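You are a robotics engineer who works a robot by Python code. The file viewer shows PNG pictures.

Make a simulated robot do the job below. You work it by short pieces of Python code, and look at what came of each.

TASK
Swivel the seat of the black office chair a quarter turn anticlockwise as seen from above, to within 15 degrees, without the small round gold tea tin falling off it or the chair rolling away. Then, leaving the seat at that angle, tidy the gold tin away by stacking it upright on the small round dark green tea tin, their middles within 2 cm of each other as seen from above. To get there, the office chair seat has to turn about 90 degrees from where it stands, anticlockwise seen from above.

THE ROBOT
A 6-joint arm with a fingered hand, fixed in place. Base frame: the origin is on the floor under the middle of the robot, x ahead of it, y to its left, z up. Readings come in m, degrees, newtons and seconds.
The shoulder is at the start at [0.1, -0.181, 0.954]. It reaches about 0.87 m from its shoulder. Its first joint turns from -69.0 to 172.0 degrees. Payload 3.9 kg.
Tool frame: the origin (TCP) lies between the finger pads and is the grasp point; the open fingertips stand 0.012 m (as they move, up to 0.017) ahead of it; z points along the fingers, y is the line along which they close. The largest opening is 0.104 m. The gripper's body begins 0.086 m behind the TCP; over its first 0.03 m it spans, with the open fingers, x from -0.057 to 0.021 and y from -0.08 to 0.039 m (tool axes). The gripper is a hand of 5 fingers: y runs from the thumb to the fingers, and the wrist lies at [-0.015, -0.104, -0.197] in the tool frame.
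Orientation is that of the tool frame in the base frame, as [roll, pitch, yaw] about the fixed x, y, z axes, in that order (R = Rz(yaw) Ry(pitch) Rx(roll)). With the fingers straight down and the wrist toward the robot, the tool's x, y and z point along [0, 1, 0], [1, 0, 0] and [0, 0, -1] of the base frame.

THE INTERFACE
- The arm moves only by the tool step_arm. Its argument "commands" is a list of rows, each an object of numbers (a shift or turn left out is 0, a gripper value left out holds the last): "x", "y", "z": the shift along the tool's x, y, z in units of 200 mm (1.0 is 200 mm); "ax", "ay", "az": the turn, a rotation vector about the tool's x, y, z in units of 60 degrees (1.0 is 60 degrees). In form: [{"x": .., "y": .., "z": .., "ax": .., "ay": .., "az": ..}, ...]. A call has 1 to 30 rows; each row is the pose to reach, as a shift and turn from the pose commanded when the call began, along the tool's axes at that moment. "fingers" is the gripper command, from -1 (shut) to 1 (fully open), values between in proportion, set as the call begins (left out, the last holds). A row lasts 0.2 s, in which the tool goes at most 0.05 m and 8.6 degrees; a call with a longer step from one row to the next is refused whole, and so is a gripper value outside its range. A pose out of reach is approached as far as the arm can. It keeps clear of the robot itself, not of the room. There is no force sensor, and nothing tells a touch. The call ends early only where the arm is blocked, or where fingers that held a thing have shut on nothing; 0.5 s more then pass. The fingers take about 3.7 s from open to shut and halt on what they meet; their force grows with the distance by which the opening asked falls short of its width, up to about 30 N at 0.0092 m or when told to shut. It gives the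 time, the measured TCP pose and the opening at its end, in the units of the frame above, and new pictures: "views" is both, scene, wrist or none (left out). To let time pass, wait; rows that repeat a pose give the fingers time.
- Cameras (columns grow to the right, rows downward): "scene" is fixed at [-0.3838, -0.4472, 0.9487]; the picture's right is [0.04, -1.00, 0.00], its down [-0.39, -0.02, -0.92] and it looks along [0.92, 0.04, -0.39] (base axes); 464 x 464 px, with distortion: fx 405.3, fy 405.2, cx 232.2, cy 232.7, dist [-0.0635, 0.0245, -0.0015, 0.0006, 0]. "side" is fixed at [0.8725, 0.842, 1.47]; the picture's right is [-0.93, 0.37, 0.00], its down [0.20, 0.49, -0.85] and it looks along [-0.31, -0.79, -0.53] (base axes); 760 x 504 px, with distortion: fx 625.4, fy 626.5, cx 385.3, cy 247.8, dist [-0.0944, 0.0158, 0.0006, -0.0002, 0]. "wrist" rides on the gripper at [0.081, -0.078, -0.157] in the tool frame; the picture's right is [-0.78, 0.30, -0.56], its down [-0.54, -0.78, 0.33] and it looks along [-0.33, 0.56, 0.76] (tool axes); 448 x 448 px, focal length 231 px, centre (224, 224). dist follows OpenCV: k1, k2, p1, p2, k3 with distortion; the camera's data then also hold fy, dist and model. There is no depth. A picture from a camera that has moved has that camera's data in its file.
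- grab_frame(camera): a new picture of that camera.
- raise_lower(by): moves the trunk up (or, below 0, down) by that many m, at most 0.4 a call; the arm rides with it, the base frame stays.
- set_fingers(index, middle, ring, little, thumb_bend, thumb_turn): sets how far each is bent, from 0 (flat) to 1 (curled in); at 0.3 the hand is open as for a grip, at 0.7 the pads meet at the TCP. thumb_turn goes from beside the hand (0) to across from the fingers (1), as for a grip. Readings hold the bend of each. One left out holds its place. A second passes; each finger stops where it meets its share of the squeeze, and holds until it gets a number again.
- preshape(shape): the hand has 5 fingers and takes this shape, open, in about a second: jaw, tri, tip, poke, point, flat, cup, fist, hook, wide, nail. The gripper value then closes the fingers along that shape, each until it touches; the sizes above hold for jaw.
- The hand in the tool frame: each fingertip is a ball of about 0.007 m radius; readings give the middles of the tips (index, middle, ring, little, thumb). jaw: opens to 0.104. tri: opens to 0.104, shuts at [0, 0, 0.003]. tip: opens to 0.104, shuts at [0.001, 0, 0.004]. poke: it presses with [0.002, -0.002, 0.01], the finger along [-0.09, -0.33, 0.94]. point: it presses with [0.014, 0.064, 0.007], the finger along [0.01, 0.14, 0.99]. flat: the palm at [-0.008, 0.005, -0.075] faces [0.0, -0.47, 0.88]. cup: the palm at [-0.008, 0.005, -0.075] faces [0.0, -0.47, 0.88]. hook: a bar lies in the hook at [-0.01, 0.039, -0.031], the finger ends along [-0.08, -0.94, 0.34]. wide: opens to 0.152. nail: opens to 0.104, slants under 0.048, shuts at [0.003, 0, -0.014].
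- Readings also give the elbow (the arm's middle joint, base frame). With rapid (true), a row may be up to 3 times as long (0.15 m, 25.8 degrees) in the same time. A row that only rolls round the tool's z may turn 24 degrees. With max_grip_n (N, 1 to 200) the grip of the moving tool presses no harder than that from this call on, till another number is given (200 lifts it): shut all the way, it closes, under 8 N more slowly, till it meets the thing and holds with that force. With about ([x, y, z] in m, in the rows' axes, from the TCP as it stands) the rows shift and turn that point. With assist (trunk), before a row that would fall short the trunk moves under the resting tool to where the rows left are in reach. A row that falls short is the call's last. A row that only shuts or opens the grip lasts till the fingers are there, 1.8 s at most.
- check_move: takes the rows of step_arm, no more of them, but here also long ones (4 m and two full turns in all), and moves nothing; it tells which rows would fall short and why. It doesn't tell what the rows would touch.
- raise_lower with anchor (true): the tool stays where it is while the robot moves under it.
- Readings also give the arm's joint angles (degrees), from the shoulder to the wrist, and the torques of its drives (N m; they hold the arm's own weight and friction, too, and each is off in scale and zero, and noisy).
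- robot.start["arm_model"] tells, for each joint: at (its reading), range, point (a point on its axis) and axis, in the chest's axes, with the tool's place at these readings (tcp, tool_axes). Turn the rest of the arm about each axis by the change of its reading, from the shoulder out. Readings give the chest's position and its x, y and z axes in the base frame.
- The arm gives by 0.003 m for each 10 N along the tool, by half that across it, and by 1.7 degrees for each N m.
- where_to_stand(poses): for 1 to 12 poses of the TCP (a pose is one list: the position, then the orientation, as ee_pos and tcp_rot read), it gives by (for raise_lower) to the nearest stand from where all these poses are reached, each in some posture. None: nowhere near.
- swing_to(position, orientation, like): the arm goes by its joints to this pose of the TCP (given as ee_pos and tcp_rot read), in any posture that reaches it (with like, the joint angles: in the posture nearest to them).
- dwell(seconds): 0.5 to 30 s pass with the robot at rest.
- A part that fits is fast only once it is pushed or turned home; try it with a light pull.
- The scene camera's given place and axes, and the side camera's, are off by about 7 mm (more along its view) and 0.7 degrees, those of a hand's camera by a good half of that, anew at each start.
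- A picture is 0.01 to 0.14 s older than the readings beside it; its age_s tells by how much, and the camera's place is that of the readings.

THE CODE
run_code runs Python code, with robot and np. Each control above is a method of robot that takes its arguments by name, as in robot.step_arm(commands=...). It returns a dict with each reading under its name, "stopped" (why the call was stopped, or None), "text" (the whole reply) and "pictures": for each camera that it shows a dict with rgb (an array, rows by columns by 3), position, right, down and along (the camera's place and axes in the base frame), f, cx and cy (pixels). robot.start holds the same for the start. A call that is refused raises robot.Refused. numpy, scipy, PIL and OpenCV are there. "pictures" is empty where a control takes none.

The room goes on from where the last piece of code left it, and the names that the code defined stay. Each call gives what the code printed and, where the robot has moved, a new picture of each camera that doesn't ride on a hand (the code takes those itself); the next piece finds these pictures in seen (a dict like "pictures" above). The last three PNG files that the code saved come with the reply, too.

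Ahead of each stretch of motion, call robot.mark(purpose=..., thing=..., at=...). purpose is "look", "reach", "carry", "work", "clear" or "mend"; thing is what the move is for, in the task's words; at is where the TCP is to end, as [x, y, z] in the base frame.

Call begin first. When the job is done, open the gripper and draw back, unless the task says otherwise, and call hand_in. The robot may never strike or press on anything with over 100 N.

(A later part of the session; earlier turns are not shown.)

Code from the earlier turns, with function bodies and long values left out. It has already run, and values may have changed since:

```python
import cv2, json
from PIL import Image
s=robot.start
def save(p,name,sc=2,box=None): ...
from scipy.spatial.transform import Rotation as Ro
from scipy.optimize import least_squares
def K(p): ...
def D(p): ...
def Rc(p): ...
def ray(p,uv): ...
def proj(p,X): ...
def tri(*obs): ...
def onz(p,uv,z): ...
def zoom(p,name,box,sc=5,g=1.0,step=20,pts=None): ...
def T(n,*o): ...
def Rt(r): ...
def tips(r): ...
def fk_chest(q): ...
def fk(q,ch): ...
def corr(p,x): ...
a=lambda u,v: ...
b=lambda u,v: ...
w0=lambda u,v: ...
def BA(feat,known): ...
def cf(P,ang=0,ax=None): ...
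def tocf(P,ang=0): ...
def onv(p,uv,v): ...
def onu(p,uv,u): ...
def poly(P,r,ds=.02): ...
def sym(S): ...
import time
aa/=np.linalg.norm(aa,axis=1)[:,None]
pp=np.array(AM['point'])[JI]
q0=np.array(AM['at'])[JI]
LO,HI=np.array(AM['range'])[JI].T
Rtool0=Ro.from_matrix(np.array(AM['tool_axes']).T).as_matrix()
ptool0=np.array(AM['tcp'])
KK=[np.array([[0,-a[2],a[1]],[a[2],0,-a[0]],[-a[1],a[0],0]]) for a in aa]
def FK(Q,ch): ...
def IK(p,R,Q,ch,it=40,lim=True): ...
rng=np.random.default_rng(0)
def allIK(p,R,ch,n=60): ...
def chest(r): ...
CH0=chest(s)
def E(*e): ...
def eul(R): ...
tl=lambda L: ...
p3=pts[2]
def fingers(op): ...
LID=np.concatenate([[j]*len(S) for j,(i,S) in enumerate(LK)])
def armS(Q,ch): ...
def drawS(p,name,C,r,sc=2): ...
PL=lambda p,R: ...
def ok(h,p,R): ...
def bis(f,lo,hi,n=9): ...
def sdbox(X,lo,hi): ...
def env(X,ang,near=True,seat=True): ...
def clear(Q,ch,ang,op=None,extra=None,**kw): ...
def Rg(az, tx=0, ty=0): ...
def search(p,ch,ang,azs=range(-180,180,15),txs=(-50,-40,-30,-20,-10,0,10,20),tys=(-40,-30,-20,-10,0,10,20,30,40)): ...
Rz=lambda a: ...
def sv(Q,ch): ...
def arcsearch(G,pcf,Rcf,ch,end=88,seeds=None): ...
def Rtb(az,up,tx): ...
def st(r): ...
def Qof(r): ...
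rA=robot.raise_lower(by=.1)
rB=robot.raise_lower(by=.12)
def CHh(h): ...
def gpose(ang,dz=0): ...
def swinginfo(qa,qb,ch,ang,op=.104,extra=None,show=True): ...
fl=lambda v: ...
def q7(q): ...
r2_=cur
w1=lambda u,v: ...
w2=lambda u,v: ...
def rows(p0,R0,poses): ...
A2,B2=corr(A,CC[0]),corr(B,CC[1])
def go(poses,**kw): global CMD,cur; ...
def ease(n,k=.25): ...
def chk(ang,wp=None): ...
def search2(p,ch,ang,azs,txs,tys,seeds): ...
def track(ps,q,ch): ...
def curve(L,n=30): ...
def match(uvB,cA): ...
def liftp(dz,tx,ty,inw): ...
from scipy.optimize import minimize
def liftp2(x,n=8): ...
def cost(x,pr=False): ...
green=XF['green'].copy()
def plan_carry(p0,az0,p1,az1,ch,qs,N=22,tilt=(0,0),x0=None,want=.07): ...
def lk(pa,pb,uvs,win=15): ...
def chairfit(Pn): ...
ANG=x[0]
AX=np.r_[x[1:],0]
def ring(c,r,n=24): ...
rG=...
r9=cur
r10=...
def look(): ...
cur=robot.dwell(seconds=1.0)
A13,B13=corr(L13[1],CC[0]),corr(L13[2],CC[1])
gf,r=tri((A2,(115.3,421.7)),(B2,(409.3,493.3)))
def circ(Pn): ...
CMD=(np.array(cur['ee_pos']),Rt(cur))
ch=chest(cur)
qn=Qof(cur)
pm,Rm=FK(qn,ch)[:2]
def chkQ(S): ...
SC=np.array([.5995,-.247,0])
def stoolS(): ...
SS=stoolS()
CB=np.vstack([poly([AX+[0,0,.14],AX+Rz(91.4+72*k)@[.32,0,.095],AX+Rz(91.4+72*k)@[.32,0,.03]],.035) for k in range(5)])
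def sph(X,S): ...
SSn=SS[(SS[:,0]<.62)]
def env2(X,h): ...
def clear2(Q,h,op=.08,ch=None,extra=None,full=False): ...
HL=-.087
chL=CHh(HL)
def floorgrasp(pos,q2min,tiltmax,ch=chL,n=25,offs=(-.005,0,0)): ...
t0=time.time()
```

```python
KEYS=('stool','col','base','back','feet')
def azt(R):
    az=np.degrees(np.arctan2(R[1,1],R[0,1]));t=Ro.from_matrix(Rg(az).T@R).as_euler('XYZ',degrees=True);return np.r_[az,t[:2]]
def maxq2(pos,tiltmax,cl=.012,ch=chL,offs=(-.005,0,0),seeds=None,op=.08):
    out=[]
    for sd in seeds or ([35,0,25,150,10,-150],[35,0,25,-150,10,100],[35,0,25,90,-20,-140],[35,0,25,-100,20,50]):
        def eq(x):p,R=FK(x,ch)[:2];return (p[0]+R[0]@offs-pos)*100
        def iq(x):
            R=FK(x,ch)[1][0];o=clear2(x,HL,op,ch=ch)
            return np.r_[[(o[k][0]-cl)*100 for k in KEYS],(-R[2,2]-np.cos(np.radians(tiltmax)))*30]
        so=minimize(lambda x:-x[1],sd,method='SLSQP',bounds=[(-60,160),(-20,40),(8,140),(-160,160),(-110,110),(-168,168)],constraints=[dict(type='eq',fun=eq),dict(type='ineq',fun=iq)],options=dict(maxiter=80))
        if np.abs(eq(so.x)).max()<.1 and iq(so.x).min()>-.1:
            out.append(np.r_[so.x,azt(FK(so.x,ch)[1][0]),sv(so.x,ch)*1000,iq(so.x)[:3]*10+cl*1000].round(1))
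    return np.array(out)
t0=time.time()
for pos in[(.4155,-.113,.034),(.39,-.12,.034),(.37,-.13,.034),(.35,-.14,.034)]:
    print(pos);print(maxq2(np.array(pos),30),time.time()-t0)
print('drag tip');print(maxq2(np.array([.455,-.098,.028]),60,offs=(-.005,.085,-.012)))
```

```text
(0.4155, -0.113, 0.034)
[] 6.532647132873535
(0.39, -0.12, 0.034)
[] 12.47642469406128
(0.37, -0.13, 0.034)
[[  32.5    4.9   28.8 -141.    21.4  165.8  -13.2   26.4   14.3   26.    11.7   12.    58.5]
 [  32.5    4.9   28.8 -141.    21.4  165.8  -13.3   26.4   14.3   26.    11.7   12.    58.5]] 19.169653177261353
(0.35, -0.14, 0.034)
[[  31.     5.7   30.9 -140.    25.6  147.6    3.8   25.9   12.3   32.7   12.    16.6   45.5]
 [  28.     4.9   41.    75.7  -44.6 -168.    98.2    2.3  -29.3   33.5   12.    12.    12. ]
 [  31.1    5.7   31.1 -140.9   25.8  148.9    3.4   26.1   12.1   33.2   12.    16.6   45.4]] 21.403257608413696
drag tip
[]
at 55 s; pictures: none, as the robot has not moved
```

```python
def CHh(h):
    t=148*(.37-h)**2+.15
    return np.array([-.029+.273*np.sin(np.radians(t)),-.0026,.984+h-.275*(1-np.cos(np.radians(t)))]),Ro.from_euler('y',t-20.48,degrees=True).as_matrix()@CH0[1]
chL=CHh(HL);print(chL[0],CHh(0)[0],CHh(.09)[0])
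SSn=SS[(SS[:,0]<.62)&(SS[:,1]>-.33)]
def clear3(Q,h,ch,op=.08):
    C,r,pc,Rcur=armS(Q,ch);m=LID>=3;X=C[:,m];r=r[m]
    Z=(X-SC)@Rz(45.5);s1=np.minimum(sdbox(Z,(-.137,-.137,.385),(.137,.137,.457)),sph(X,SSn))-r
    xf=.232-.36*h;rr=.075
    d2=np.linalg.norm(np.maximum(np.stack([X[...,0]-(xf-rr),np.abs(X[...,1])-(.153-rr)],-1),0),axis=-1)-rr
    c=(np.hypot(np.maximum(d2,0),np.maximum(.25-X[...,2],0))+np.minimum(d2,0)-r)[:,LID[m]>=5]
    rad=np.hypot(X[...,0],X[...,1]);bs=np.maximum(np.maximum(rad-.28,X[...,2]-.25),((rad-.235)+(X[...,2]-.25))*.707-.005)-r
    return np.c_[s1.min(1),c.min(1),bs.min(1)],pc,Rcur
def lowest(xy,offs,q2min=5,cl=.01,tiltmax=30,ch=None,n=10,q4min=4):
    ch=ch or chL;out=[];offs=np.array(offs)
    for k in range(n):
        sd=np.r_[35,q2min+.5,22,rng.uniform(-160,160),rng.uniform(-30,30),rng.uniform(-165,165)];cache={}
        def ev(x):
            key=x.tobytes()
            if key not in cache:
                Q=np.vstack([x,x+np.eye(6)*1e-3]);c,p,R=clear3(Q,HL,ch);g=(p+R@offs)*100
                V=np.c_[g[:,2],g[:,:2]-np.array(xy)*100,(c-cl)*100,(-R[:,2,2]-np.cos(np.radians(tiltmax)))*30]
                cache[key]=(V[0],((V[1:]-V[0])/1e-3).T)
            return cache[key]
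        sc=np.array([3,3,5,30,10,30.])
        so=minimize(lambda y:ev(y*sc)[0][0],sd/sc,jac=lambda y:ev(y*sc)[1][0]*sc,method='SLSQP',bounds=np.array([(-60,160),(q2min,40),(q4min,140),(-161,161),(-110,110),(-169,169)])/sc[:,None],
          constraints=[dict(type='eq',fun=lambda y:ev(y*sc)[0][1:3],jac=lambda y:ev(y*sc)[1][1:3]*sc),dict(type='ineq',fun=lambda y:ev(y*sc)[0][3:],jac=lambda y:ev(y*sc)[1][3:]*sc)],options=dict(maxiter=60))
        x=so.x*sc;v=ev(x)[0]
        if np.abs(v[1:3]).max()<.1 and v[3:].min()>-.1: out.append(np.r_[v[0]*10,x,azt(FK(x,ch)[1][0]),v[3:6]*10+cl*1000].round(0))
    out=np.unique(out,axis=0).astype(int) if out else np.zeros((0,13));return out[:3]
t0=time.time()
for q2m in(5,2,-1):
  for oy in(0,.03,.045):
    print('grasp q2',q2m,'oy',oy);print(lowest(gf[:2],(-.005,oy,.002),q2m),time.time()-t0)
for nm,o_ in(('flat',(-.01,.106,-.02)),('wide',(-.01,.087,-.012)),('open',(-.011,.059,.004))):
    for an in(0,25):
        print(nm,an);print(lowest(gf[:2]+.038*np.array([np.cos(np.radians(an)),np.sin(np.radians(an))]),o_,5,tiltmax=89))
```

```text
[ 0.1118 -0.0026  0.8576] [ 0.0662 -0.0026  0.9667] [ 0.0266 -0.0026  1.0682]
grasp q2 5 oy 0
[[  78   24    5   51  108  -25  -86   -2  -10   28   10   18   10]
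 [  98   23    5   49 -119   42   18  105   12  -28   10   60   44]
 [ 126   20    5   64 -135   37  101   47    6   -2   10   10   61]] 1.7945961952209473
grasp q2 5 oy 0.03
[[  47   30    5   37  105  -28  -92    5   -5   25   10   10   10]
 [  55   28    5   41 -133   27  156   -5   22   21   10   67   68]
 [  68   25    5   44 -121   33   24   96   17  -25   10   61   35]] 3.294191837310791
grasp q2 5 oy 0.045
[[  35   32    5   33  102  -29  -88    5   -1   26   10   11   10]
 [  36   32    5   33  102  -29  -83    1    2   30   10   16   10]
 [  39   29    5   37 -134   28  151    0   24   19   10   68   68]] 3.9973504543304443
grasp q2 2 oy 0
[[  23   44    2    9 -161    3 -140  -50   25   18   11   57   54]
 [  33   39    2   19 -142   10  169  -19   21   13   10   61   66]
 [  98   21    2   66   66  -45 -141   87   -4  -30   10   59   10]] 4.834885597229004
grasp q2 2 oy 0.03
[[  13   42    2   13 -142   14  169  -18   27   13   10   62   66]
 [  20   41    2   13 -120   23    9  105   24  -19   10   56   50]
 [  20   41    2   14 -121   23   10  104   24  -19   10   56   49]] 5.287355184555054
grasp q2 2 oy 0.045
[[   3   43    2   12 -145   16  162  -10   28   11   10   63   66]
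 [   5   43    2   12 -139   16  102   38   23   -1   10   40   16]
 [   7   42    2   12 -133   18   52   78   24  -11   10   44   10]] 6.248708248138428
grasp q2 -1 oy 0
[[  14   44   -1   17  122    0 -105  -13    8   10   11   24   11]
 [  27   45   -1    4 -115   18    1  108   24  -18   36   32   35]
 [  28   45   -1    8 -135   17   28  101   27  -14   30   46   21]] 7.186525583267212
grasp q2 -1 oy 0.03
[[   3   45   -1   14   95  -10 -104   13    7    5   14   31   10]
 [   6   44    0    7 -161    0  169   -7   17    3   30   43   40]
 [   6   44    1    7 -161    2 -145  -46   26   16   28   43   40]] 7.9214019775390625
grasp q2 -1 oy 0.045
[[  -7   44   -1   13  154    7 -169   11   18   -7   20   20   10]
 [  -4   45   -1   13   87  -11  -92   11    9    8   16   33   10]
 [  -3   44    0    7 -161    3  169   -6   20    3   31   42   38]] 8.617366790771484
flat 0
[[  -1   44    5    6  161  -21   95   76   35  -49   10   24   10]
 [   3   35    5   24 -139   20  110   32   22    1   10   30   10]
 [  23   27    5   43 -161   11   71   72   34  -35   10   46   10]]
flat 25
[[  33   26    5   45 -151   16   65   74   30  -30   10   51   10]
 [  33   26    5   49  116  -24   94   97   57  -81   10   35   10]
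 [  38   31    5   35  104  -45  -10  -19   46   79   10   51   10]]
wide 0
[[ 41  26   5  47 115 -24  86 102  64 -82  10  37  10]
 [ 45  30   5  37 104 -37 -20 -26  37  68  10  50  10]
 [ 46  32   5  32 102 -32 -80   1   3  34  10  15  10]]
wide 25
[[  51   30    5   37  105  -41  -12  -23   44   76   10   49   10]
 [  53   25    5   49 -145   23   65   74   24  -25   10   35   10]
 [  57   34    6   28  112  -47  -21  -20   42   79   10   53   10]]
open 0
[[  52   28    5   43  110  -27  113  101   43  -69   10   43   10]
 [  62   25    5   47 -129   25   43   82   21  -27   10   50   27]
 [  76   23    5   56   91  -28 -169   77    4  -43   10   60   10]]
open 25
[[  61   29    5   40  107  -35  -14  -31   40   71   10   47   10]
 [  72   25    5   49 -129   29   64   68   12  -16   10   13   14]
 [  72   25    5   49 -128   29   64   68   12  -16   10   13   14]]
at 55 s; pictures: none, as the robot has not moved
```

```python
LOG=[(Qof(r),chest(r),np.array(r['ee_pos']),Rt(r)) for r in(s,rA,rB,r2_,rG,r9,r10,cur)]
def mk(q,cp,t,p,e): return (np.array(q),(np.array(cp),Ro.from_euler('x',.25,degrees=True).as_matrix()@Ro.from_euler('y',t,degrees=True).as_matrix()),np.array(p),E(*e))
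LOG+=[mk([-44.3,65,58.5,-104.5,69.4,-18.5],[-.0158,-.0047,1.2021],3.4,[-.0363,-.6132,.6362],[180,-5.9,-101.4]),mk([-13.2,65,45.6,-131.2,98.5,-17.5],[-.0143,-.0056,1.203],3.4,[.0438,-.6786,.7115],[168.4,-17.3,-104])]
aa0,pp0,pt0,Rt0=aa.copy(),pp.copy(),ptool0.copy(),Rtool0.copy()
def setm(x):
    global aa,pp,ptool0,Rtool0,KK
    pp=pp0+x[:18].reshape(6,3);aa=aa0+x[18:36].reshape(6,3);aa=aa/np.linalg.norm(aa,axis=1)[:,None];ptool0=pt0+x[36:39];Rtool0=Ro.from_rotvec(x[39:42]).as_matrix()@Rt0
    KK=[np.array([[0,-a[2],a[1]],[a[2],0,-a[0]],[-a[1],a[0],0]]) for a in aa]
def resm(x):
    setm(x);r=[x/np.r_[[.002]*18,[.002]*18,[.003]*3,[.003]*3]]
    for q,c_,p,R in LOG:
        pc,Rr=FK(q,c_)[:2];r+=[(pc[0]-p)/.0008,Ro.from_matrix(Rr[0]@R.T).as_rotvec()/.002]
    return np.concatenate(r)
def refit():
    so=least_squares(resm,np.zeros(42),x_scale=.002);r=resm(so.x)[42:].reshape(-1,6);print('pos err mm',np.linalg.norm(r[:,:3]*.8,axis=1).round(1))
print(np.linalg.norm(resm(np.zeros(42))[42:].reshape(-1,6)[:,:3]*.8,axis=1).round(1));refit()
for z in(.17,.19,.21):print(z,circ(np.array([onz(B2,u,z) for u in [(490,388),(475,402),(466,425),(467,450),(478,478),(497,502),(681,475),(675,447)]]+[onz(A2,u,z) for u in [(75,429),(100,443),(118,462)]])))
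o_,d_=ray(B2,(461.5,465));t_=-(o_[:2]@d_[:2])/(d_[:2]@d_[:2]);print('base silhouette',o_+d_*t_,np.linalg.norm((o_+d_*t_)[:2]))
C,r_,_,_=armS(Qof(cur),chest(cur))
def drawS2(p,name,C,r,box,sc):
    im=(((p['rgb'][box[1]:box[3],box[0]:box[2]]/255)**.6)*255).astype(np.uint8);im=cv2.resize(im,None,fx=sc,fy=sc,interpolation=cv2.INTER_CUBIC);m=np.zeros(im.shape[:2],np.uint8)
    for c,rr,uv in zip(C,r,proj(p,C)):
        d=np.dot(c-p['position'],p['along'])
        if d>.05 and np.abs(uv).max()<3000:cv2.circle(m,tuple(int(x) for x in (uv-box[:2]+.5)*sc),int(rr/d*p['f']*sc),255,-1)
    cv2.drawContours(im,cv2.findContours(m,cv2.RETR_LIST,cv2.CHAIN_APPROX_NONE)[0],-1,(0,255,255),1);Image.fromarray(im).save(name)
drawS2(A13,'a.png',C[0],r_,(0,60,230,270),5);drawS2(B13,'b.png',C[0],r_,(280,150,540,350),5)
```

```text
[5.  4.1 5.8 4.4 3.4 4.1 2.6 3.1 3.9 4.7]
pos err mm [0.5 1.3 1.8 0.3 0.7 0.9 1.2 1.4 1.6 1.5]
0.17 (array([-0.0024, -0.0037,  0.2825]), np.float64(0.005658153119050713))
0.19 (array([0.0084, 0.0089, 0.2769]), np.float64(0.0087377694824331))
0.21 (array([0.0207, 0.0224, 0.2719]), np.float64(0.021115665529540306))
base silhouette [ 0.2372 -0.151   0.0333] 0.2812432547691085
at 55 s; pictures: a.png, b.png
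```

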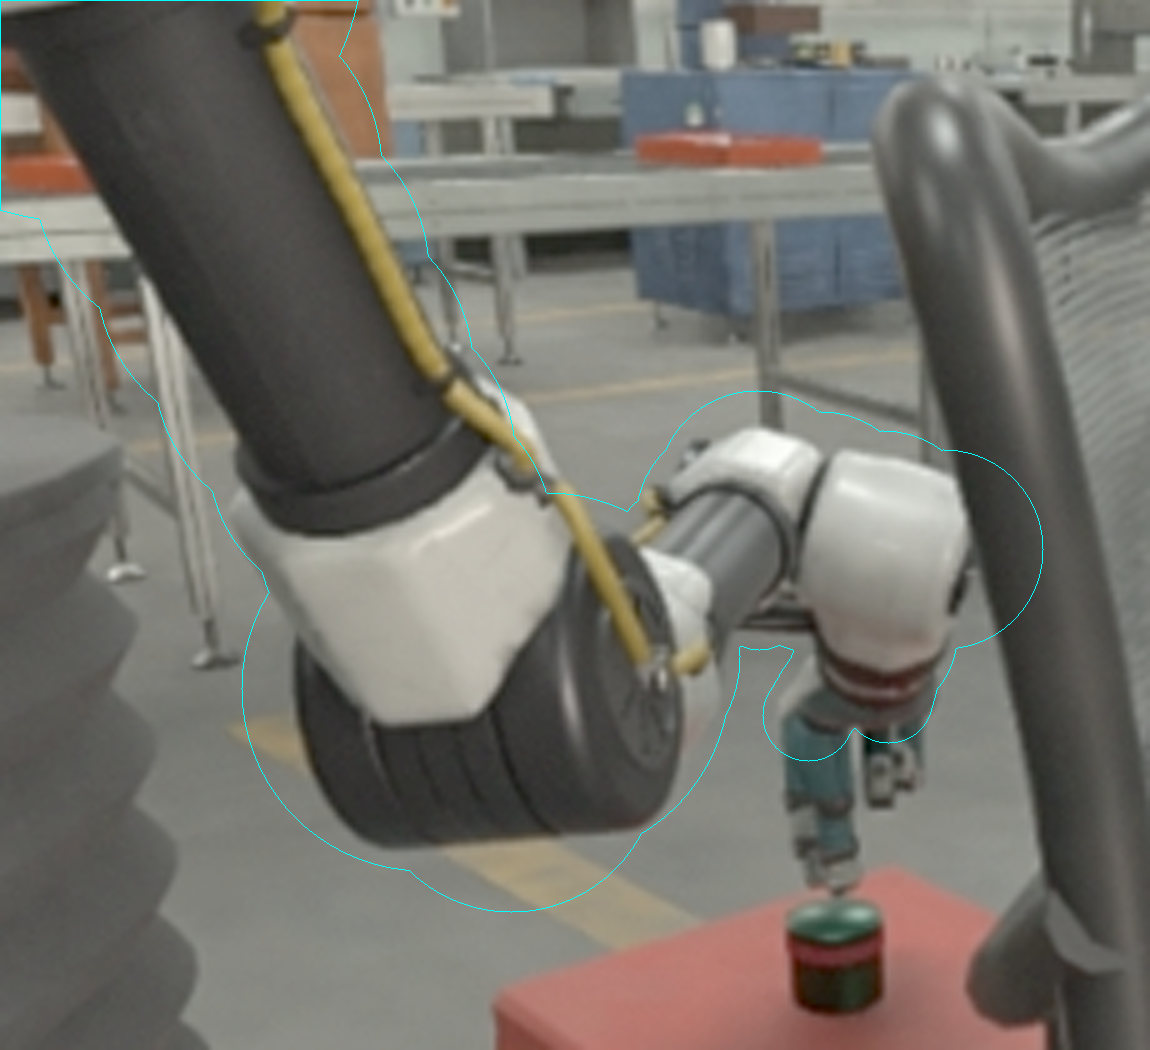

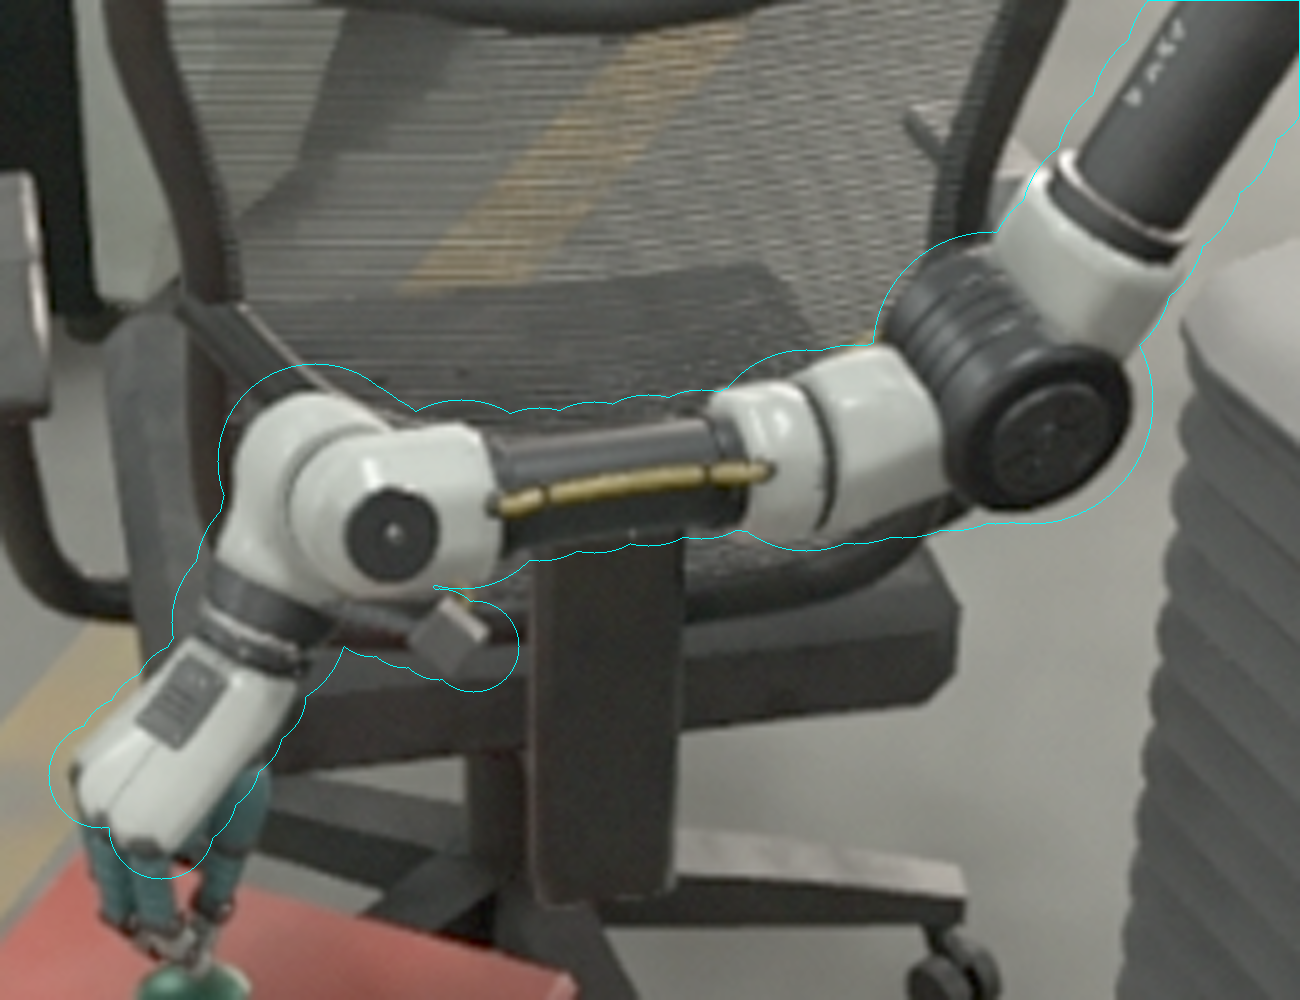

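```python
pc,Rcur,P,Ax,_=FK(q0,CH0);pc,Rcur,P,Ax=pc[0],Rcur[0],P[0],Ax[0]
w5=P[3]+Ax[3]*np.dot(P[4]-P[3],Ax[3]);e5=P[3]+Ax[3]*np.dot(P[2]-P[3],Ax[3]);tl=lambda L,R=Rcur.copy(),p=pc.copy():np.array(L)@R.T+p
def cyl(c,a,R,s0,s1,r=.015,n=8):
    u=np.cross(a,[.3,.5,.8]);u/=np.linalg.norm(u);v=np.cross(a,u)
    return np.array([np.r_[c+a*s_+(R-r)*(u*np.cos(t)+v*np.sin(t)),r] for s_ in np.linspace(s0+r,s1-r,max(2,int((s1-s0)/.025))) for t in np.arange(n)*2*np.pi/n])
links=[(1,poly([P[1],p3],.062,.05)),(1,poly([p3,P[2]-(P[2]-p3)*.2],.035,.025)),(1,cyl(P[2],Ax[2],.042,-.052,.052)),
(2,poly([e5+Ax[3]*.04,P[3]],.039,.02)),(3,poly([P[3]+Ax[3]*.02,w5-Ax[3]*.06],.029,.02)),(3,poly([w5-Ax[3]*.045,w5-Ax[3]*.025],.037,.04)),
(4,cyl(w5,Ax[4],.038,-.036,.062+.037)),(4,poly([P[4]+Ax[5]*.03,P[5]+Ax[5]*.025],.035,.02)),
(5,np.vstack([poly(tl([(.02,-.075,-.16),(.07,-.083,-.165)]),.011),np.r_[tl([(.086,-.086,-.168)])[0],.021]])),
(5,poly(tl([(-.002,-.04,-.115),(.002,.02,-.075)]),.02)),(5,poly(tl([(-.028,-.04,-.115),(-.04,.02,-.08)]),.02))]
LK=[(i,np.c_[(S[:,:3]-CH0[0])@CH0[1],S[:,3]]) for i,S in links];LID=np.concatenate([[j]*len(S) for j,(i,S) in enumerate(LK)])
C,r_,_,_=armS(Qof(cur),chest(cur));drawS2(A13,'a.png',C[0],r_,(0,60,230,270),4);drawS2(B13,'b.png',C[0],r_,(280,150,540,350),4)
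R45=Rz(45.3)
def stoolD(X):
    Z=np.abs((X-SC)@R45);z=X[...,2];c=.169-(.169-.1125)*z/.43;hw=.0155+.0095*z/.43
    q=np.stack([np.abs(Z[...,0]-c)-hw,np.abs(Z[...,1]-c)-hw,z-.44],-1);leg=np.linalg.norm(np.maximum(q,0),axis=-1)+np.minimum(q.max(-1),0)
    Zs=np.stack([np.maximum(Z[...,0],Z[...,1]),np.minimum(Z[...,0],Z[...,1]),z],-1)
    return np.minimum(np.minimum(leg,sdbox(Z,(-.138,-.138,.385),(.138,.138,.458))),sdbox(Zs,(.135,-.15,.165),(.163,.15,.2)))
def colD(X,h):
    xf=.232-.36*h;top=.757+1.03*h;rr=.075
    d2=np.linalg.norm(np.maximum(np.stack([np.maximum(X[...,0]-(xf-rr),-.19-X[...,0]),np.abs(X[...,1])-(.153-rr)],-1),0),axis=-1)-rr;dz=np.maximum(X[...,2]-top,.245-X[...,2])
    return np.hypot(np.maximum(d2,0),np.maximum(dz,0))+np.minimum(np.maximum(d2,dz),0)
def baseD(X):
    r=np.hypot(X[...,0],X[...,1]);return np.maximum(np.maximum(r-.283,X[...,2]-.25),(r-.24)*.857+(X[...,2]-.245)*.515)
def clr(Q,h,ch=None,op=.08,extra=None,chair=False):
    ch=ch or CHh(h);C,r,pc,Rcur=armS(Q,ch);F=fingers(op)
    if extra is not None:F=np.vstack([F,extra])
    X=np.concatenate([C,F[:,:3]@Rcur.transpose(0,2,1)+pc[:,None]],1);r=np.r_[r,F[:,3]];L=np.r_[LID,[99]*len(F)]
    c=colD(X,h)-r;o=[(stoolD(X)-r).min(1),c[:,L>3].min(1),(baseD(X)-r).min(1),c[:,(L<=3)&(L>0)].min(1)]
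    if chair:o+=[(env(X,ANG)['back']-r).min(1),(np.linalg.norm(X-(green-[0,0,.022]),axis=-1)-.036-r).min(1)]
    return np.array(o).T,pc,Rcur
def lowest(xy,offs,q2min=5,cl=.012,txm=10,tym=30,ch=None,n=12,q4min=10,seeds=None,top=3,op=.08):
    ch=ch or chL;out=[];offs=np.array(offs);cl=np.r_[[cl]*3,-.004]
    for k in range(n if seeds is None else len(seeds)):
        sd=np.r_[35,q2min+.5,22,rng.uniform(-160,160),rng.uniform(-30,30),rng.uniform(-165,165)] if seeds is None else np.array(seeds[k],float);cache={}
        def ev(x):
            key=x.tobytes()
            if key not in cache:
                Q=np.vstack([x,x+np.eye(6)*1e-3]);c,p,R=clr(Q,HL,ch,op);g=(p+R@offs)*100;sx,sy=np.sin(np.radians([txm,tym]))
                V=np.c_[g[:,2],g[:,:2]-np.array(xy)*100,(c-cl)*100,20*(sx-R[:,2,1]),20*(sx+R[:,2,1]),20*(sy-R[:,2,0]),20*(sy+R[:,2,0])]
                cache[key]=(V[0],((V[1:]-V[0])/1e-3).T)
            return cache[key]
        sc=np.array([3,3,5,30,10,30.])
        so=minimize(lambda y:ev(y*sc)[0][0],sd/sc,jac=lambda y:ev(y*sc)[1][0]*sc,method='SLSQP',bounds=np.array([(-60,160),(q2min,40),(q4min,140),(-160,160),(-110,110),(-168,168)])/sc[:,None],
          constraints=[dict(type='eq',fun=lambda y:ev(y*sc)[0][1:3],jac=lambda y:ev(y*sc)[1][1:3]*sc),dict(type='ineq',fun=lambda y:ev(y*sc)[0][3:],jac=lambda y:ev(y*sc)[1][3:]*sc)],options=dict(maxiter=60))
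        x=so.x*sc;v=ev(x)[0]
        if np.abs(v[1:3]).max()<.1 and v[3:].min()>-.1: out.append(np.r_[v[0]*10,x,azt(FK(x,ch)[1][0]),v[3:7]*10+cl*1000,sv(x,ch)*1000].round(0))
    out=np.unique(out,axis=0).astype(int) if out else np.zeros((0,13));return out[:top]
for q2m in(5.3,4,3):
  for oy in(0,.02,.035):
    print('q2',q2m,'oy',oy);print(lowest(gf[:2],(-.008,oy,.002),q2m))
for xy in[(.395,-.12),(.375,-.125),(.355,-.13)]:
    print(xy);print(lowest(xy,(-.008,0,.002),5.3))
```

```text
q2 5.3 oy 0
[[  87   26    5   45 -118   43   17  105   10  -25   12   41   60    7   62]
 [ 114   22    5   58 -129   39   92   52    4    1   12   20   71    7   64]
 [ 134   17    5   75   72  -52 -140   90  -10  -31   12   37   40    7   71]]
q2 5.3 oy 0.02
[[  37   41    5   11  135  -31 -110   -9    0   30   12   30   24   10   14]
 [  45   33    5   29  126  -29 -110    0   -7   25   18   12   22    7   10]
 [ 201    3    7   92 -154   28 -162  -21    7   27   12   12   81   16   53]]
q2 5.3 oy 0.035
[[  30   41    5   11  128  -31 -121    5   -4   21   12   15   12   10   15]
 [  53   28    5   39 -124   32   73   59   10   -3   12   16   38    7   47]
 [  93   19    5   65   75  -41 -143   81   -4  -30   14   38   12    7   55]]
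q2 4 oy 0
[[  35   41    4   13  142  -30 -139    5   -9   14   12   27   14    2   10]
 [  65   31    4   36 -121   40   28   97   10  -18   12   34   49    0   52]
 [  66   30    4   36 -117   39   20  100   10  -21   12   33   46    0   51]]
q2 4 oy 0.02
[[  26   42    4   11  137  -24 -105  -17    6   30   12   27   19    3   13]
 [  26   42    4   11  138  -24 -105  -17    6   30   12   27   19    3   13]
 [  50   32    4   34 -123   32   62   67   10   -6   12   23   36    0   43]]
q2 4 oy 0.035
[[  19   41    4   12  128  -25 -122    4   -1   17   12   25   12    3   13]
 [  37   32    4   30 -116   27   71   52   10   -1   12   17   29    0   35]
 [  44   29    4   32 -106   27   66   48    6    0   12   12   26    0   37]]
q2 3 oy 0
[[  25   42    3   12  153  -15 -109  -31   10   28   12   25   26   -2    9]
 [  52   34    3   29 -119   36   27   94   10  -16   12   31   41   -4   42]
 [  65   37    3   10  -72   48  -19   89   -6  -30   12   27   19   -4   18]]
q2 3 oy 0.02
[[  18   43    3   11  137  -19 -105  -18    8   26   12   26   22   -1   12]
 [  19   42    3   10  144  -20 -116  -17    6   24   17   21   16   -1   13]
 [  41   34    3   28 -118   28   64   60   10   -3   12   22   31   -4   35]]
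q2 3 oy 0.035
[[  30   33    3   25 -110   25   64   52   10   -1   12   21   23   -4   29]
 [  58   25    3   54   71  -36 -149   83    2  -30   12   25   12   -4   46]
 [ 235    5   11  103   65  -54 -117   87   -9  -30   12   62  102   30   83]]
(0.395, -0.12)
[[  30   41    5   11  137  -26 -105  -16    5   30   12   35   24   10   14]
 [  63   28    5   36 -115   42   12  106   10  -23   12   41   46    7   53]
 [  65   29    5   28  -94   44   -8  103    4  -30   12   42   38    7   46]]
(0.375, -0.125)
[[  20   40    5   13  127  -28 -117    2   -1   20   12   21   15    9   12]
 [  20   41    5   11  129  -25 -105   -9    5   26   12   33   24   10   14]
 [  20   41    5   11  129  -25 -105   -9    5   26   12   33   25   10   14]]
(0.355, -0.13)
[[  12   40    5   12  127  -25 -111   -4    4   22   12   22   16    9   13]
 [  39   37    5   10  -84   42   36   57   -4    7   12   25   12    7   18]
 [  45   29    5   28  -99   31   89   26   10   19   12   20   45    7   37]]
at 55 s; pictures: a.png, b.png
```

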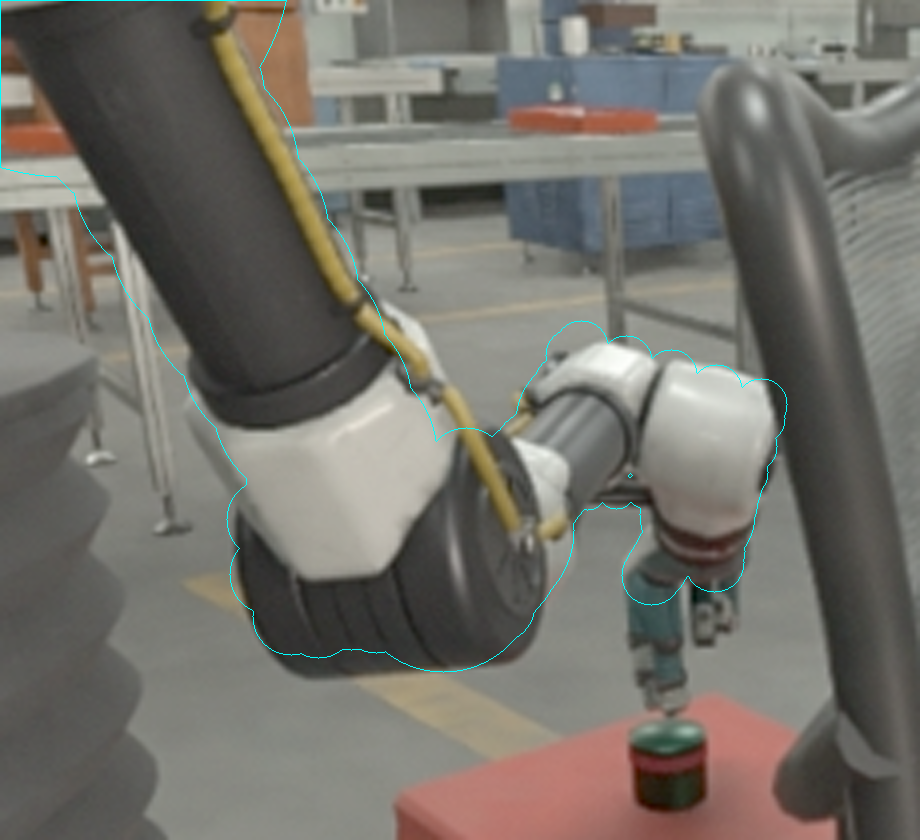

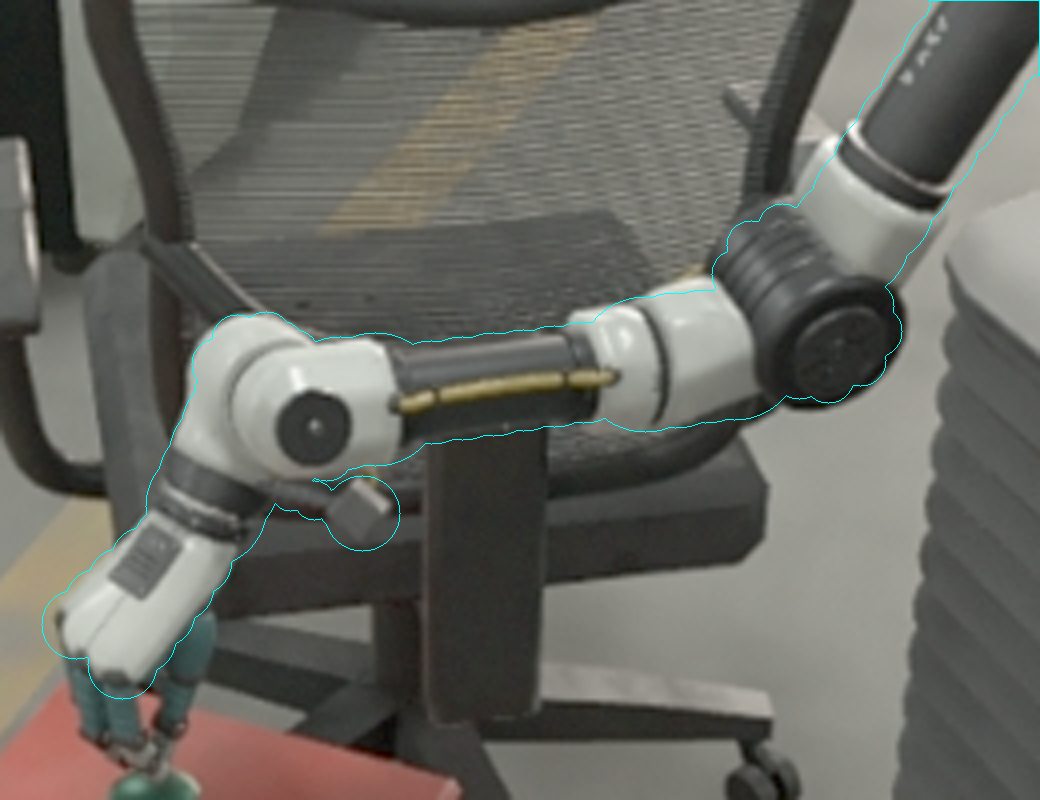

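```python
def sdet(Q,ch):
    pc,Rcur,P,Ax,_=FK(Q,ch)
    J=np.concatenate([np.cross(Ax,pc[:,None]-P),.25*Ax],2);return np.linalg.svd(J,compute_uv=False)[:,-1]*np.sign(np.linalg.det(J))
print(sdet(np.array([Qof(cur),[30,5,37,105,-28,-92],[41,5,11,135,-31,-110],[28,5,39,-124,32,73],[17,5,75,72,-52,-140]]),chL))
def best(pos,offs,sd,sg,q2min=5.4,svmin=.028,txr=(-8,8),tym=25,ch=None,op=.08,azr=None):
    ch=ch or chL;offs=np.array(offs);cache={}
    def ev(x):
        key=x.tobytes()
        if key not in cache:
            Q=np.vstack([x,x+np.eye(7)*1e-3]);c,p,R=clr(Q[:,:6],HL,ch,op);g=(p+R@offs-pos)*100;s0,s1,sy=np.sin(np.radians([*txr,tym]))
            V=np.c_[-Q[:,6]/10,g,c[:,:3]*100-Q[:,6:]/10,20*(s1+R[:,2,1]),20*(-s0-R[:,2,1]),20*(sy-R[:,2,0]),20*(sy+R[:,2,0]),100*(sg*sdet(Q[:,:6],ch)-svmin)]
            if azr is not None:
                az=np.degrees(np.arctan2(R[:,1,1],R[:,0,1]));V=np.c_[V,(az-azr[0])/10,(azr[1]-az)/10]
            cache[key]=(V[0],((V[1:]-V[0])/1e-3).T)
        return cache[key]
    sc=np.array([3,3,5,30,10,30.,10])
    so=minimize(lambda y:ev(y*sc)[0][0],np.r_[sd,0]/sc,jac=lambda y:ev(y*sc)[1][0]*sc,method='SLSQP',bounds=np.array([(-60,160),(q2min,40),(5,140),(-160,160),(-110,110),(-168,168),(-60,60)])/sc[:,None],
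      constraints=[dict(type='eq',fun=lambda y:ev(y*sc)[0][1:4],jac=lambda y:ev(y*sc)[1][1:4]*sc),dict(type='ineq',fun=lambda y:ev(y*sc)[0][4:],jac=lambda y:ev(y*sc)[1][4:]*sc)],options=dict(maxiter=50))
    x=so.x*sc;v=ev(x)[0]
    if np.abs(v[1:4]).max()<.1 and v[4:].min()>-.1: return np.r_[x[6],x[:6],azt(FK(x[:6],ch)[1][0]),clr(x[:6],HL,ch,op)[0][0]*1000,sv(x[:6],ch)*1000]
I=lambda v:None if v is None else np.round(v).astype(int).tolist()
sgP=np.sign(sdet(Qof(cur),chL))[0];sdP=[28,5.5,42,105,-30,-92];sdN=[28,5.5,39,-120,32,73];sdP2=[22,5.5,55,72,-45,-145]
t0=time.time()
for xy in[(.385,-.113),(.365,-.113),(.375,-.135),(.355,-.13),(.335,-.13),(.36,-.16),(.34,-.15),(.32,-.16)]:
    print(xy)
    for nm,sd,sg in(('P',sdP,sgP),('P2',sdP2,sgP),('N',sdN,-sgP)):print('   ',nm,I(best(np.r_[xy,.028],(-.008,0,.003),sd,sg)))
print(time.time()-t0)
for nm,o_ in(('flat',(-.01,.106,-.02)),('wide',(-.01,.087,-.012))):
    for an in(0,30):
        pos=np.r_[gf[:2]+.04*np.array([np.cos(np.radians(an)),np.sin(np.radians(an))]),.026]
        for n2,sd,sg in(('P',sdP,sgP),('P2',sdP2,sgP),('N',sdN,-sgP)):print(nm,an,n2,I(best(pos,o_,sd,sg,txr=(-10,45),tym=30)))
```

```text
[-0.1086 -0.0171  0.0145  0.0462 -0.0716]
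(0.385, -0.113)
    P None
    P2 None
    N None
(0.365, -0.113)
    P None
    P2 None
    N None
(0.375, -0.135)
    P None
    P2 None
    N None
(0.355, -0.13)
    P None
    P2 None
    N [10, 35, 5, 17, -108, 40, 0, 108, 8, -18, 10, 44, 31, 8, 28]
(0.335, -0.13)
    P [-32, 28, 5, 40, 87, -39, -116, 46, -8, 6, 21, 29, -32, 8, 28]
    P2 None
    N [21, 32, 6, 24, -120, 42, 21, 103, 8, -9, 21, 44, 21, 9, 39]
(0.36, -0.16)
    P [4, 28, 5, 44, 77, -32, -95, 34, -2, 9, 4, 22, 4, 8, 32]
    P2 [8, 28, 5, 41, 76, -41, -159, 89, 3, -25, 8, 43, 8, 8, 33]
    N [10, 31, 5, 23, -100, 29, 54, 54, 8, 2, 10, 21, 10, 8, 32]
(0.34, -0.15)
    P [10, 27, 5, 44, 75, -35, -84, 29, 1, 17, 10, 12, 10, 8, 33]
    P2 [13, 28, 5, 41, 73, -45, -163, 97, 2, -25, 13, 43, 13, 8, 34]
    N [15, 33, 6, 17, -93, 35, 56, 47, 6, 11, 15, 15, 15, 11, 28]
(0.32, -0.16)
    P [12, 26, 5, 46, 66, -39, -80, 35, 4, 17, 12, 13, 12, 8, 41]
    P2 [16, 26, 5, 45, 64, -49, -150, 96, 1, -17, 16, 42, 16, 8, 45]
    N [18, 32, 8, 17, -94, 38, 60, 47, 7, 14, 18, 18, 18, 18, 28]
2.207489490509033
flat 0 P None
flat 0 P2 None
flat 0 N [15, 27, 6, 38, -138, 21, 102, 39, 18, -6, 15, 15, 15, 10, 31]
flat 30 P None
flat 30 P2 None
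flat 30 N [17, 29, 5, 36, -134, 23, 89, 49, 18, -6, 17, 17, 17, 8, 33]
wide 0 P None
wide 0 P2 None
wide 0 N [11, 31, 5, 34, -135, 28, 123, 23, 19, 10, 11, 45, 67, 8, 38]
wide 30 P None
wide 30 P2 None
wide 30 N [0, 35, 5, 26, -128, 30, 95, 42, 17, 7, 0, 35, 54, 8, 34]
at 55 s; pictures: none, as the robot has not moved
```

```python
def fingers(op):
    yf,yt=(op/2+.007,-op/2-.007) if np.isscalar(op) else op
    zf=np.interp(yf,[0,.06,.087,.106],[.004,.003,-.01,-.02]);km=np.interp(yf,[0,.03,.06,.106],[.043,.052,.06,.07]);kz=np.interp(yf,[0,.06,.106],[-.025,-.033,-.048])
    return np.vstack([np.c_[np.vstack([np.linspace(a_,b_,4),np.linspace(b_,c_,4)[1:]]),[r]*7] for a_,b_,c_,r in [((.006,.025,-.07),(.006,km,kz),(.006,yf,zf),.009),((-.028,.025,-.07),(-.028,km,kz),(-.028,yf,zf-.003),.009),((-.045,.022,-.075),(-.045,km-.005,kz-.015),(-.043,yf-.006,zf-.018),.009),((0,-.035,-.085),(0,-.03+yt*.4,-.035),(0,yt,.002),.01)]])
def optpath(Q0,ch,h,want,op,sg=1,fix=(True,True),extra=None,svw=.045,q2w=7,user=None,chair=True,nfev=60,ws=1.):
    N=len(Q0);free=np.arange(int(fix[0]),N-int(fix[1]));Wj=np.array([1.5,1.5,1,.5,.7,.4])*ws
    def per(Q,idx):
        c,p,R=clr(Q,h,ch,op,extra,chair)
        r=np.c_[60*np.maximum(0,np.array(want)[:c.shape[1]]-c),80*np.maximum(0,svw-sg*sdet(Q,ch)),.4*np.maximum(0,q2w-Q[:,1]),.1*np.maximum(0,8-np.minimum(Q-LO,HI-Q).min(1))]
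        return r if user is None else np.c_[r,user(Q,p,R,idx)]
    D1=np.diff(np.eye(N),axis=0)*.03;D2=np.diff(np.eye(N),2,axis=0)*.1;DD=np.kron(np.vstack([D1,D2]),np.diag(Wj))
    def full(x):Q=Q0.copy();Q[free]=x.reshape(-1,6);return Q
    def f(x):Q=full(x);return np.r_[per(Q[free],free).ravel(),DD@Q.ravel()]
    def jac(x):
        Q=x.reshape(-1,6);n=len(Q);r=per(np.vstack([Q]+[Q+np.eye(6)[j]*1e-2 for j in range(6)]),np.tile(free,7)).reshape(7,n,-1);d=(r[1:]-r[0])/1e-2;m=r.shape[2]
        J=np.zeros((n*m,n*6))
        for i in range(n):J[i*m:(i+1)*m,i*6:i*6+6]=d[:,i].T
        return np.vstack([J,DD[:,free[0]*6:free[-1]*6+6]])
    so=least_squares(f,Q0[free].ravel(),jac=jac,max_nfev=nfev);return full(so.x)
def show(Q,ch,h,op,extra=None):
    c,p,R=clr(Q,h,ch,op,extra,True);print(np.c_[Q,p*1000,[azt(r) for r in R],c*1000,sdet(Q,ch)*1000].round(0).astype(int))
H1=.09;ch=chest(cur);OPc=.02
# end of the arm's descent: the trunk's straight way down from it must be clear too
def lowered(q,n=5,op=OPc,extra=None):
    p,R=FK(q,ch)[:2];Q=np.atleast_2d(q);out=[]
    for h in np.linspace(H1,HL,n):
        Q,e=IK(p+[0,0,h-H1],R,Q,CHh(h),20);out.append(np.c_[Q,clr(Q,h,None,op,extra,True)[0],sdet(Q,CHh(h)),e])
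    return np.stack(out,1),p
def fB(q):
    o,p=lowered(q);o=o[0]
    return np.r_[(60*np.maximum(0,[.04,.04,.04,.015,.05]-o[:,6:11])).ravel(),80*np.maximum(0,.05-o[:,12]),100*o[:,13],.4*np.maximum(0,7.5-o[:,1]),.008*(o[-1,:6]-[25,6,45,-130,30,85])]
so=least_squares(fB,[10,8,60,-130,50,80],diff_step=1e-3,max_nfev=60);qB=so.x;o,p=lowered(qB);print(p,azt(FK(qB,ch)[1][0]));print(np.c_[o[0,:,:6],o[0,:,6:]*1000].round(0).astype(int))
qS=np.array([22,10,88,-125,55,70.])
QA=optpath(np.vstack([np.linspace(qS,[-8,9,102,-130,55,75],9),np.linspace([-8,9,102,-130,55,75],qB,9)[1:]]),ch,H1,[.045,.045,.04,.015,.055,.05],OPc);show(QA,ch,H1,OPc)
```

```text
[[ 0.3084 -0.194   0.2927]] [79.962  16.488  -5.3327]
[[  10   10   44 -134   43   64   59   60  107   34   51  225   64    0]
 [   9   11   50 -135   44   66   54   52   84   34   51  222   70    0]
 [   9   12   57 -135   46   69   49   47   61   35   50  227   74    0]
 [   9   12   64 -136   47   71   45   42   47   37   50  238   78    0]
 [  10   14   72 -136   48   74   40   40   40   37   57  256   81    0]]
[[  22   10   88 -125   55   70  600 -103  668   83   -5  -47  195  118  434   33   80  177   88]
 [  21    9   85 -125   56   71  584  -99  633   83   -6  -41  161  111  422   29   82  152   90]
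 [  19    9   82 -125   57   72  565  -96  600   82   -6  -36  129  104  405   26   85  134   91]
 [  18    8   79 -125   58   73  546  -92  569   81   -6  -31   97   96  387   23   88  125   92]
 [  17    8   77 -125   58   73  524  -89  540   80   -6  -26   69   88  371   21   92  124   93]
 [  16    7   74 -125   59   74  503  -87  512   80   -6  -22   50   81  355   19   95  131   93]
 [  15    7   71 -125   59   74  481  -86  486   79   -6  -18   45   75  323   17   98  140   93]
 [  14    7   68 -125   59   74  461  -87  462   78   -5  -14   45   70  293   16   99  145   92]
 [  13    7   66 -126   58   73  442  -92  438   77   -3  -12   46   66  266   16   95  152   90]
 [  13    7   63 -127   56   73  424  -99  416   77   -2  -10   53   64  240   17   92  155   88]
 [  12    7   60 -128   55   72  407 -108  395   77    1   -8   59   63  216   18   86  160   85]
 [  11    8   57 -129   53   71  391 -119  374   77    3   -7   60   64  194   20   78  167   82]
 [  11    8   55 -130   51   70  375 -132  356   77    6   -7   56   65  174   22   71  176   79]
 [  11    9   52 -131   49   69  358 -146  338   77    8   -6   54   63  154   24   64  187   75]
 [  10    9   49 -132   47   67  342 -161  321   78   11   -6   55   60  137   27   59  199   72]
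 [  10   10   47 -133   45   66  325 -177  306   79   14   -6   60   58  122   30   55  212   68]
 [  10   10   44 -134   43   64  308 -194  293   80   16   -5   59   60  107   34   52  225   64]]
at 55 s; pictures: none, as the robot has not moved
```

```python
qn=Qof(cur)
def swing2(qa,qb,ch,h,op,extra=None,pr=True):
    Q=np.linspace(qa,qb,25);c,pc,R=clr(Q,h,ch,op,extra,True)
    d=pc[-1]-pc[0];t=np.clip((pc-pc[0])@d/(d@d),0,1);dev=np.linalg.norm(pc-pc[0]-t[:,None]*d,axis=1).max()
    if pr:print('dev',dev,'sink',min(pc[0,2],pc[-1,2])-pc[:,2].min(),c.min(0));print(pc[::4])
    return c,pc,dev
qa=np.array([27,8,78,10,-40,-12.]);qb=QA[3]
S=np.array([qn+(qa-qn)*t for t in ease(6,.3)]);show(S,ch,H1,OPc);print(chkQ(S))
swing2(qa,qb,ch,H1,OPc);
```

```text
[[  31    8   75   23  -59  -27  600 -253  539   21   -1    0   69  146  446   29   97   10 -108]
 [  30    8   75   20  -55  -24  609 -263  544   17   -4   -2   73  142  444   28   96   16 -107]
 [  29    8   76   17  -50  -20  618 -274  552   14   -7   -4   80  138  442   28   94   26 -102]
 [  28    8   77   14  -45  -16  628 -284  563   11  -11   -6   89  134  439   27   93   39  -97]
 [  27    8   78   11  -41  -13  635 -292  572    8  -15   -7   98  130  438   27   92   52  -91]
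 [  27    8   78   10  -40  -12  637 -294  576    8  -16   -8  102  129  437   26   91   56  -89]]
every row is in reach
dev 0.18351584484615963 sink 0.0 [0.0974 0.0958 0.3875 0.0229 0.0877 0.0559]
[[ 0.6371 -0.2938  0.5761]
 [ 0.6652 -0.3324  0.6407]
 [ 0.6815 -0.3161  0.7086]
 [ 0.6819 -0.2522  0.7456]
 [ 0.661  -0.1697  0.7293]
 [ 0.6151 -0.1067  0.6616]
 [ 0.5455 -0.0924  0.569 ]]
at 55 s; pictures: scene, side
```

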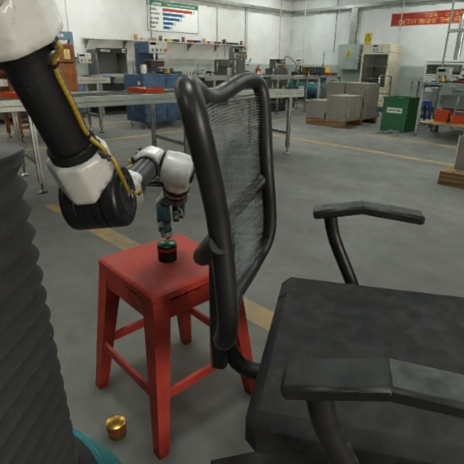

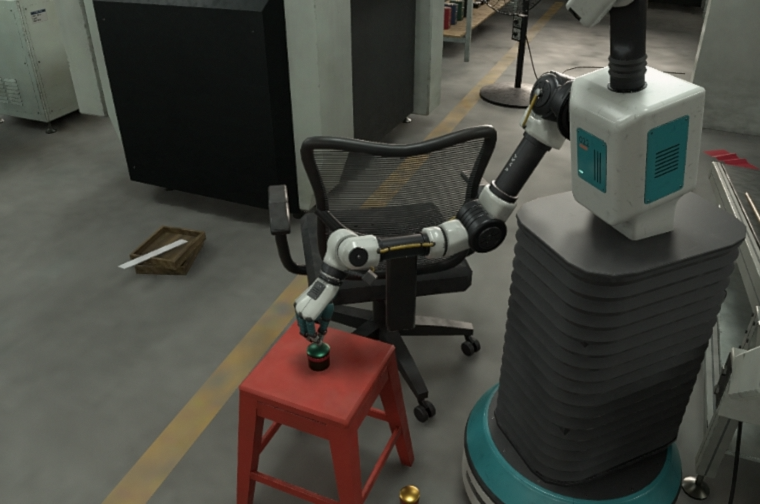

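```python
def logit(): LOG.append((Qof(cur),chest(cur),np.array(cur['ee_pos']),Rt(cur)))
qa=np.array([28,7,78,5,-43,-10.]);qb=np.array([16,8,76,-122,48,70.])
c,pc,dev=swing2(qa,qb,ch,H1,OPc)
S=np.array([qn+(qa-qn)*t for t in ease(5,.3)]);pS,RS=FK(S,ch)[:2];print(pS)
cm=robot.check_move(commands=rows(*CMD,list(zip(pS,RS))))['text'];print(cm)
if dev<.185 and cm.startswith('every') and c[:,5].min()>.04:
    robot.mark(purpose='mend',thing='small round gold tea tin',at=fl(np.r_[gf[:2],.03]))
    go(list(zip(pS,RS)));logit()
    p,R=[v[0] for v in FK(qb,ch)[:2]]
    cur=robot.swing_to(position=fl(p),orientation=fl(eul(R)),like=q7(qb));st(cur);CMD=(p,R);logit()
    cur=robot.preshape(shape='jaw');print(cur['bend'],cur['fingertips'])
    refit();ch=chest(cur)
    QA=optpath(np.linspace(Qof(cur),qB,16),ch,H1,[.05,.045,.04,.018,.055,.05],.05);show(QA,ch,H1,.05)
```

```text
dev 0.1459880566134409 sink 0.0 [0.0724 0.0849 0.3551 0.0193 0.0908 0.062 ]
[[ 0.6368 -0.2967  0.5811]
 [ 0.6587 -0.3346  0.6314]
 [ 0.6735 -0.3245  0.6846]
 [ 0.6767 -0.271   0.7123]
 [ 0.6607 -0.1964  0.6953]
 [ 0.6187 -0.1322  0.6328]
 [ 0.549  -0.1057  0.5443]]
[[ 0.6007 -0.2547  0.54  ]
 [ 0.6123 -0.2693  0.5491]
 [ 0.6233 -0.2823  0.561 ]
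 [ 0.6336 -0.2935  0.5757]
 [ 0.6368 -0.2967  0.5811]]
every row is in reach
fingertips at the last pose, as now bent (base frame): [[0.643, -0.287, 0.574], [0.641, -0.305, 0.577], [0.617, -0.313, 0.636], [0.616, -0.324, 0.644], [0.635, -0.297, 0.575]]
{'stopped': None, 't': 56.8, 'ee_pos': [0.6374, -0.2961, 0.5787], 'tcp_rot': [166.2, 9.4, 94.8], 'opening': 0.0, 'joint angles': [28.0, 7.0, 0.0, 77.7, 5.2, -42.6, -10.2], 'joint torques': [14.04, 3.47, 0.89, 9.36, -0.68, 0.89, -0.05], 'elbow': [0.1823, -0.2205, 0.7542], 'trunk travel left (down, up)': [-0.177, 0.28], 'chest position': [0.027, -0.0021, 1.0684]} tilt 11.9
err [ 0.0006  0.0006 -0.0024] [-0.01 -0.13  0.1 ] | []
{'stopped': None, 't': 60.8, 'ee_pos': [0.5485, -0.1065, 0.5446], 'tcp_rot': [171.1, 32.9, 160.2], 'opening': 0.0, 'joint angles': [16.4, 7.9, 0.0, 75.6, -122.3, 48.0, 69.8], 'joint torques': [10.45, 1.12, 1.16, 8.5, 1.21, -0.26, 0.06], 'elbow': [0.1192, -0.2255, 0.7356], 'trunk travel left (down, up)': [-0.177, 0.28], 'chest position': [0.0264, -0.0018, 1.0686]} tilt 11.8
[0.32, 0.32, 0.37, 0.42, 0.33, 0.97] [[0.006, 0.0568, 0.0032], [-0.0116, 0.0569, 0.0025], [-0.0287, 0.0509, 0.0022], [-0.044, 0.0459, -0.0133], [0.0014, -0.0574, 0.0036]]
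pos err mm [0.7 1.2 1.8 0.6 0.7 0.8 1.1 1.6 1.3 1.7 0.9 1.5]
[[  16    8   76 -122   48   70  551 -106  545   75   -8  -33   72   85  356   22   91   91   78]
 [  16    8   75 -120   50   71  535  -96  536   75  -10  -29   61   81  355   21   93  102   80]
 [  15    7   73 -117   52   73  520  -87  528   74  -13  -24   53   77  353   19   96  116   83]
 [  14    7   72 -115   54   74  506  -80  519   73  -15  -20   50   73  344   18   97  128   85]
 [  14    7   71 -114   55   74  491  -76  507   72  -16  -16   50   70  333   18   97  139   86]
 [  13    7   69 -114   55   75  478  -76  492   71  -15  -13   50   68  318   18   97  147   86]
 [  13    7   67 -115   55   74  464  -79  473   71  -14  -11   53   66  297   18   94  151   85]
 [  12    7   65 -116   54   74  450  -85  453   71  -11  -10   50   65  277   19   91  149   84]
 [  12    8   62 -117   54   73  436  -93  431   71   -9   -9   51   64  256   20   87  148   82]
 [  11    8   60 -119   52   72  420 -103  409   71   -5   -8   56   64  236   21   80  151   80]
 [  11    8   57 -121   51   70  404 -115  387   72   -2   -8   56   64  214   22   74  157   78]
 [  11    8   55 -124   50   69  386 -128  366   73    2   -8   54   65  189   24   68  167   75]
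 [  10    9   52 -126   48   68  368 -142  345   74    5   -7   51   64  165   26   63  179   73]
 [  10    9   49 -129   46   67  348 -158  326   76    9   -7   52   60  142   29   59  195   70]
 [  10   10   47 -131   45   65  328 -175  309   78   13   -6   59   58  121   31   55  211   67]
 [  10   10   44 -134   43   64  308 -194  293   80   16   -5   67   59  102   34   52  225   64]]
at 62 s; pictures: scene, side
```

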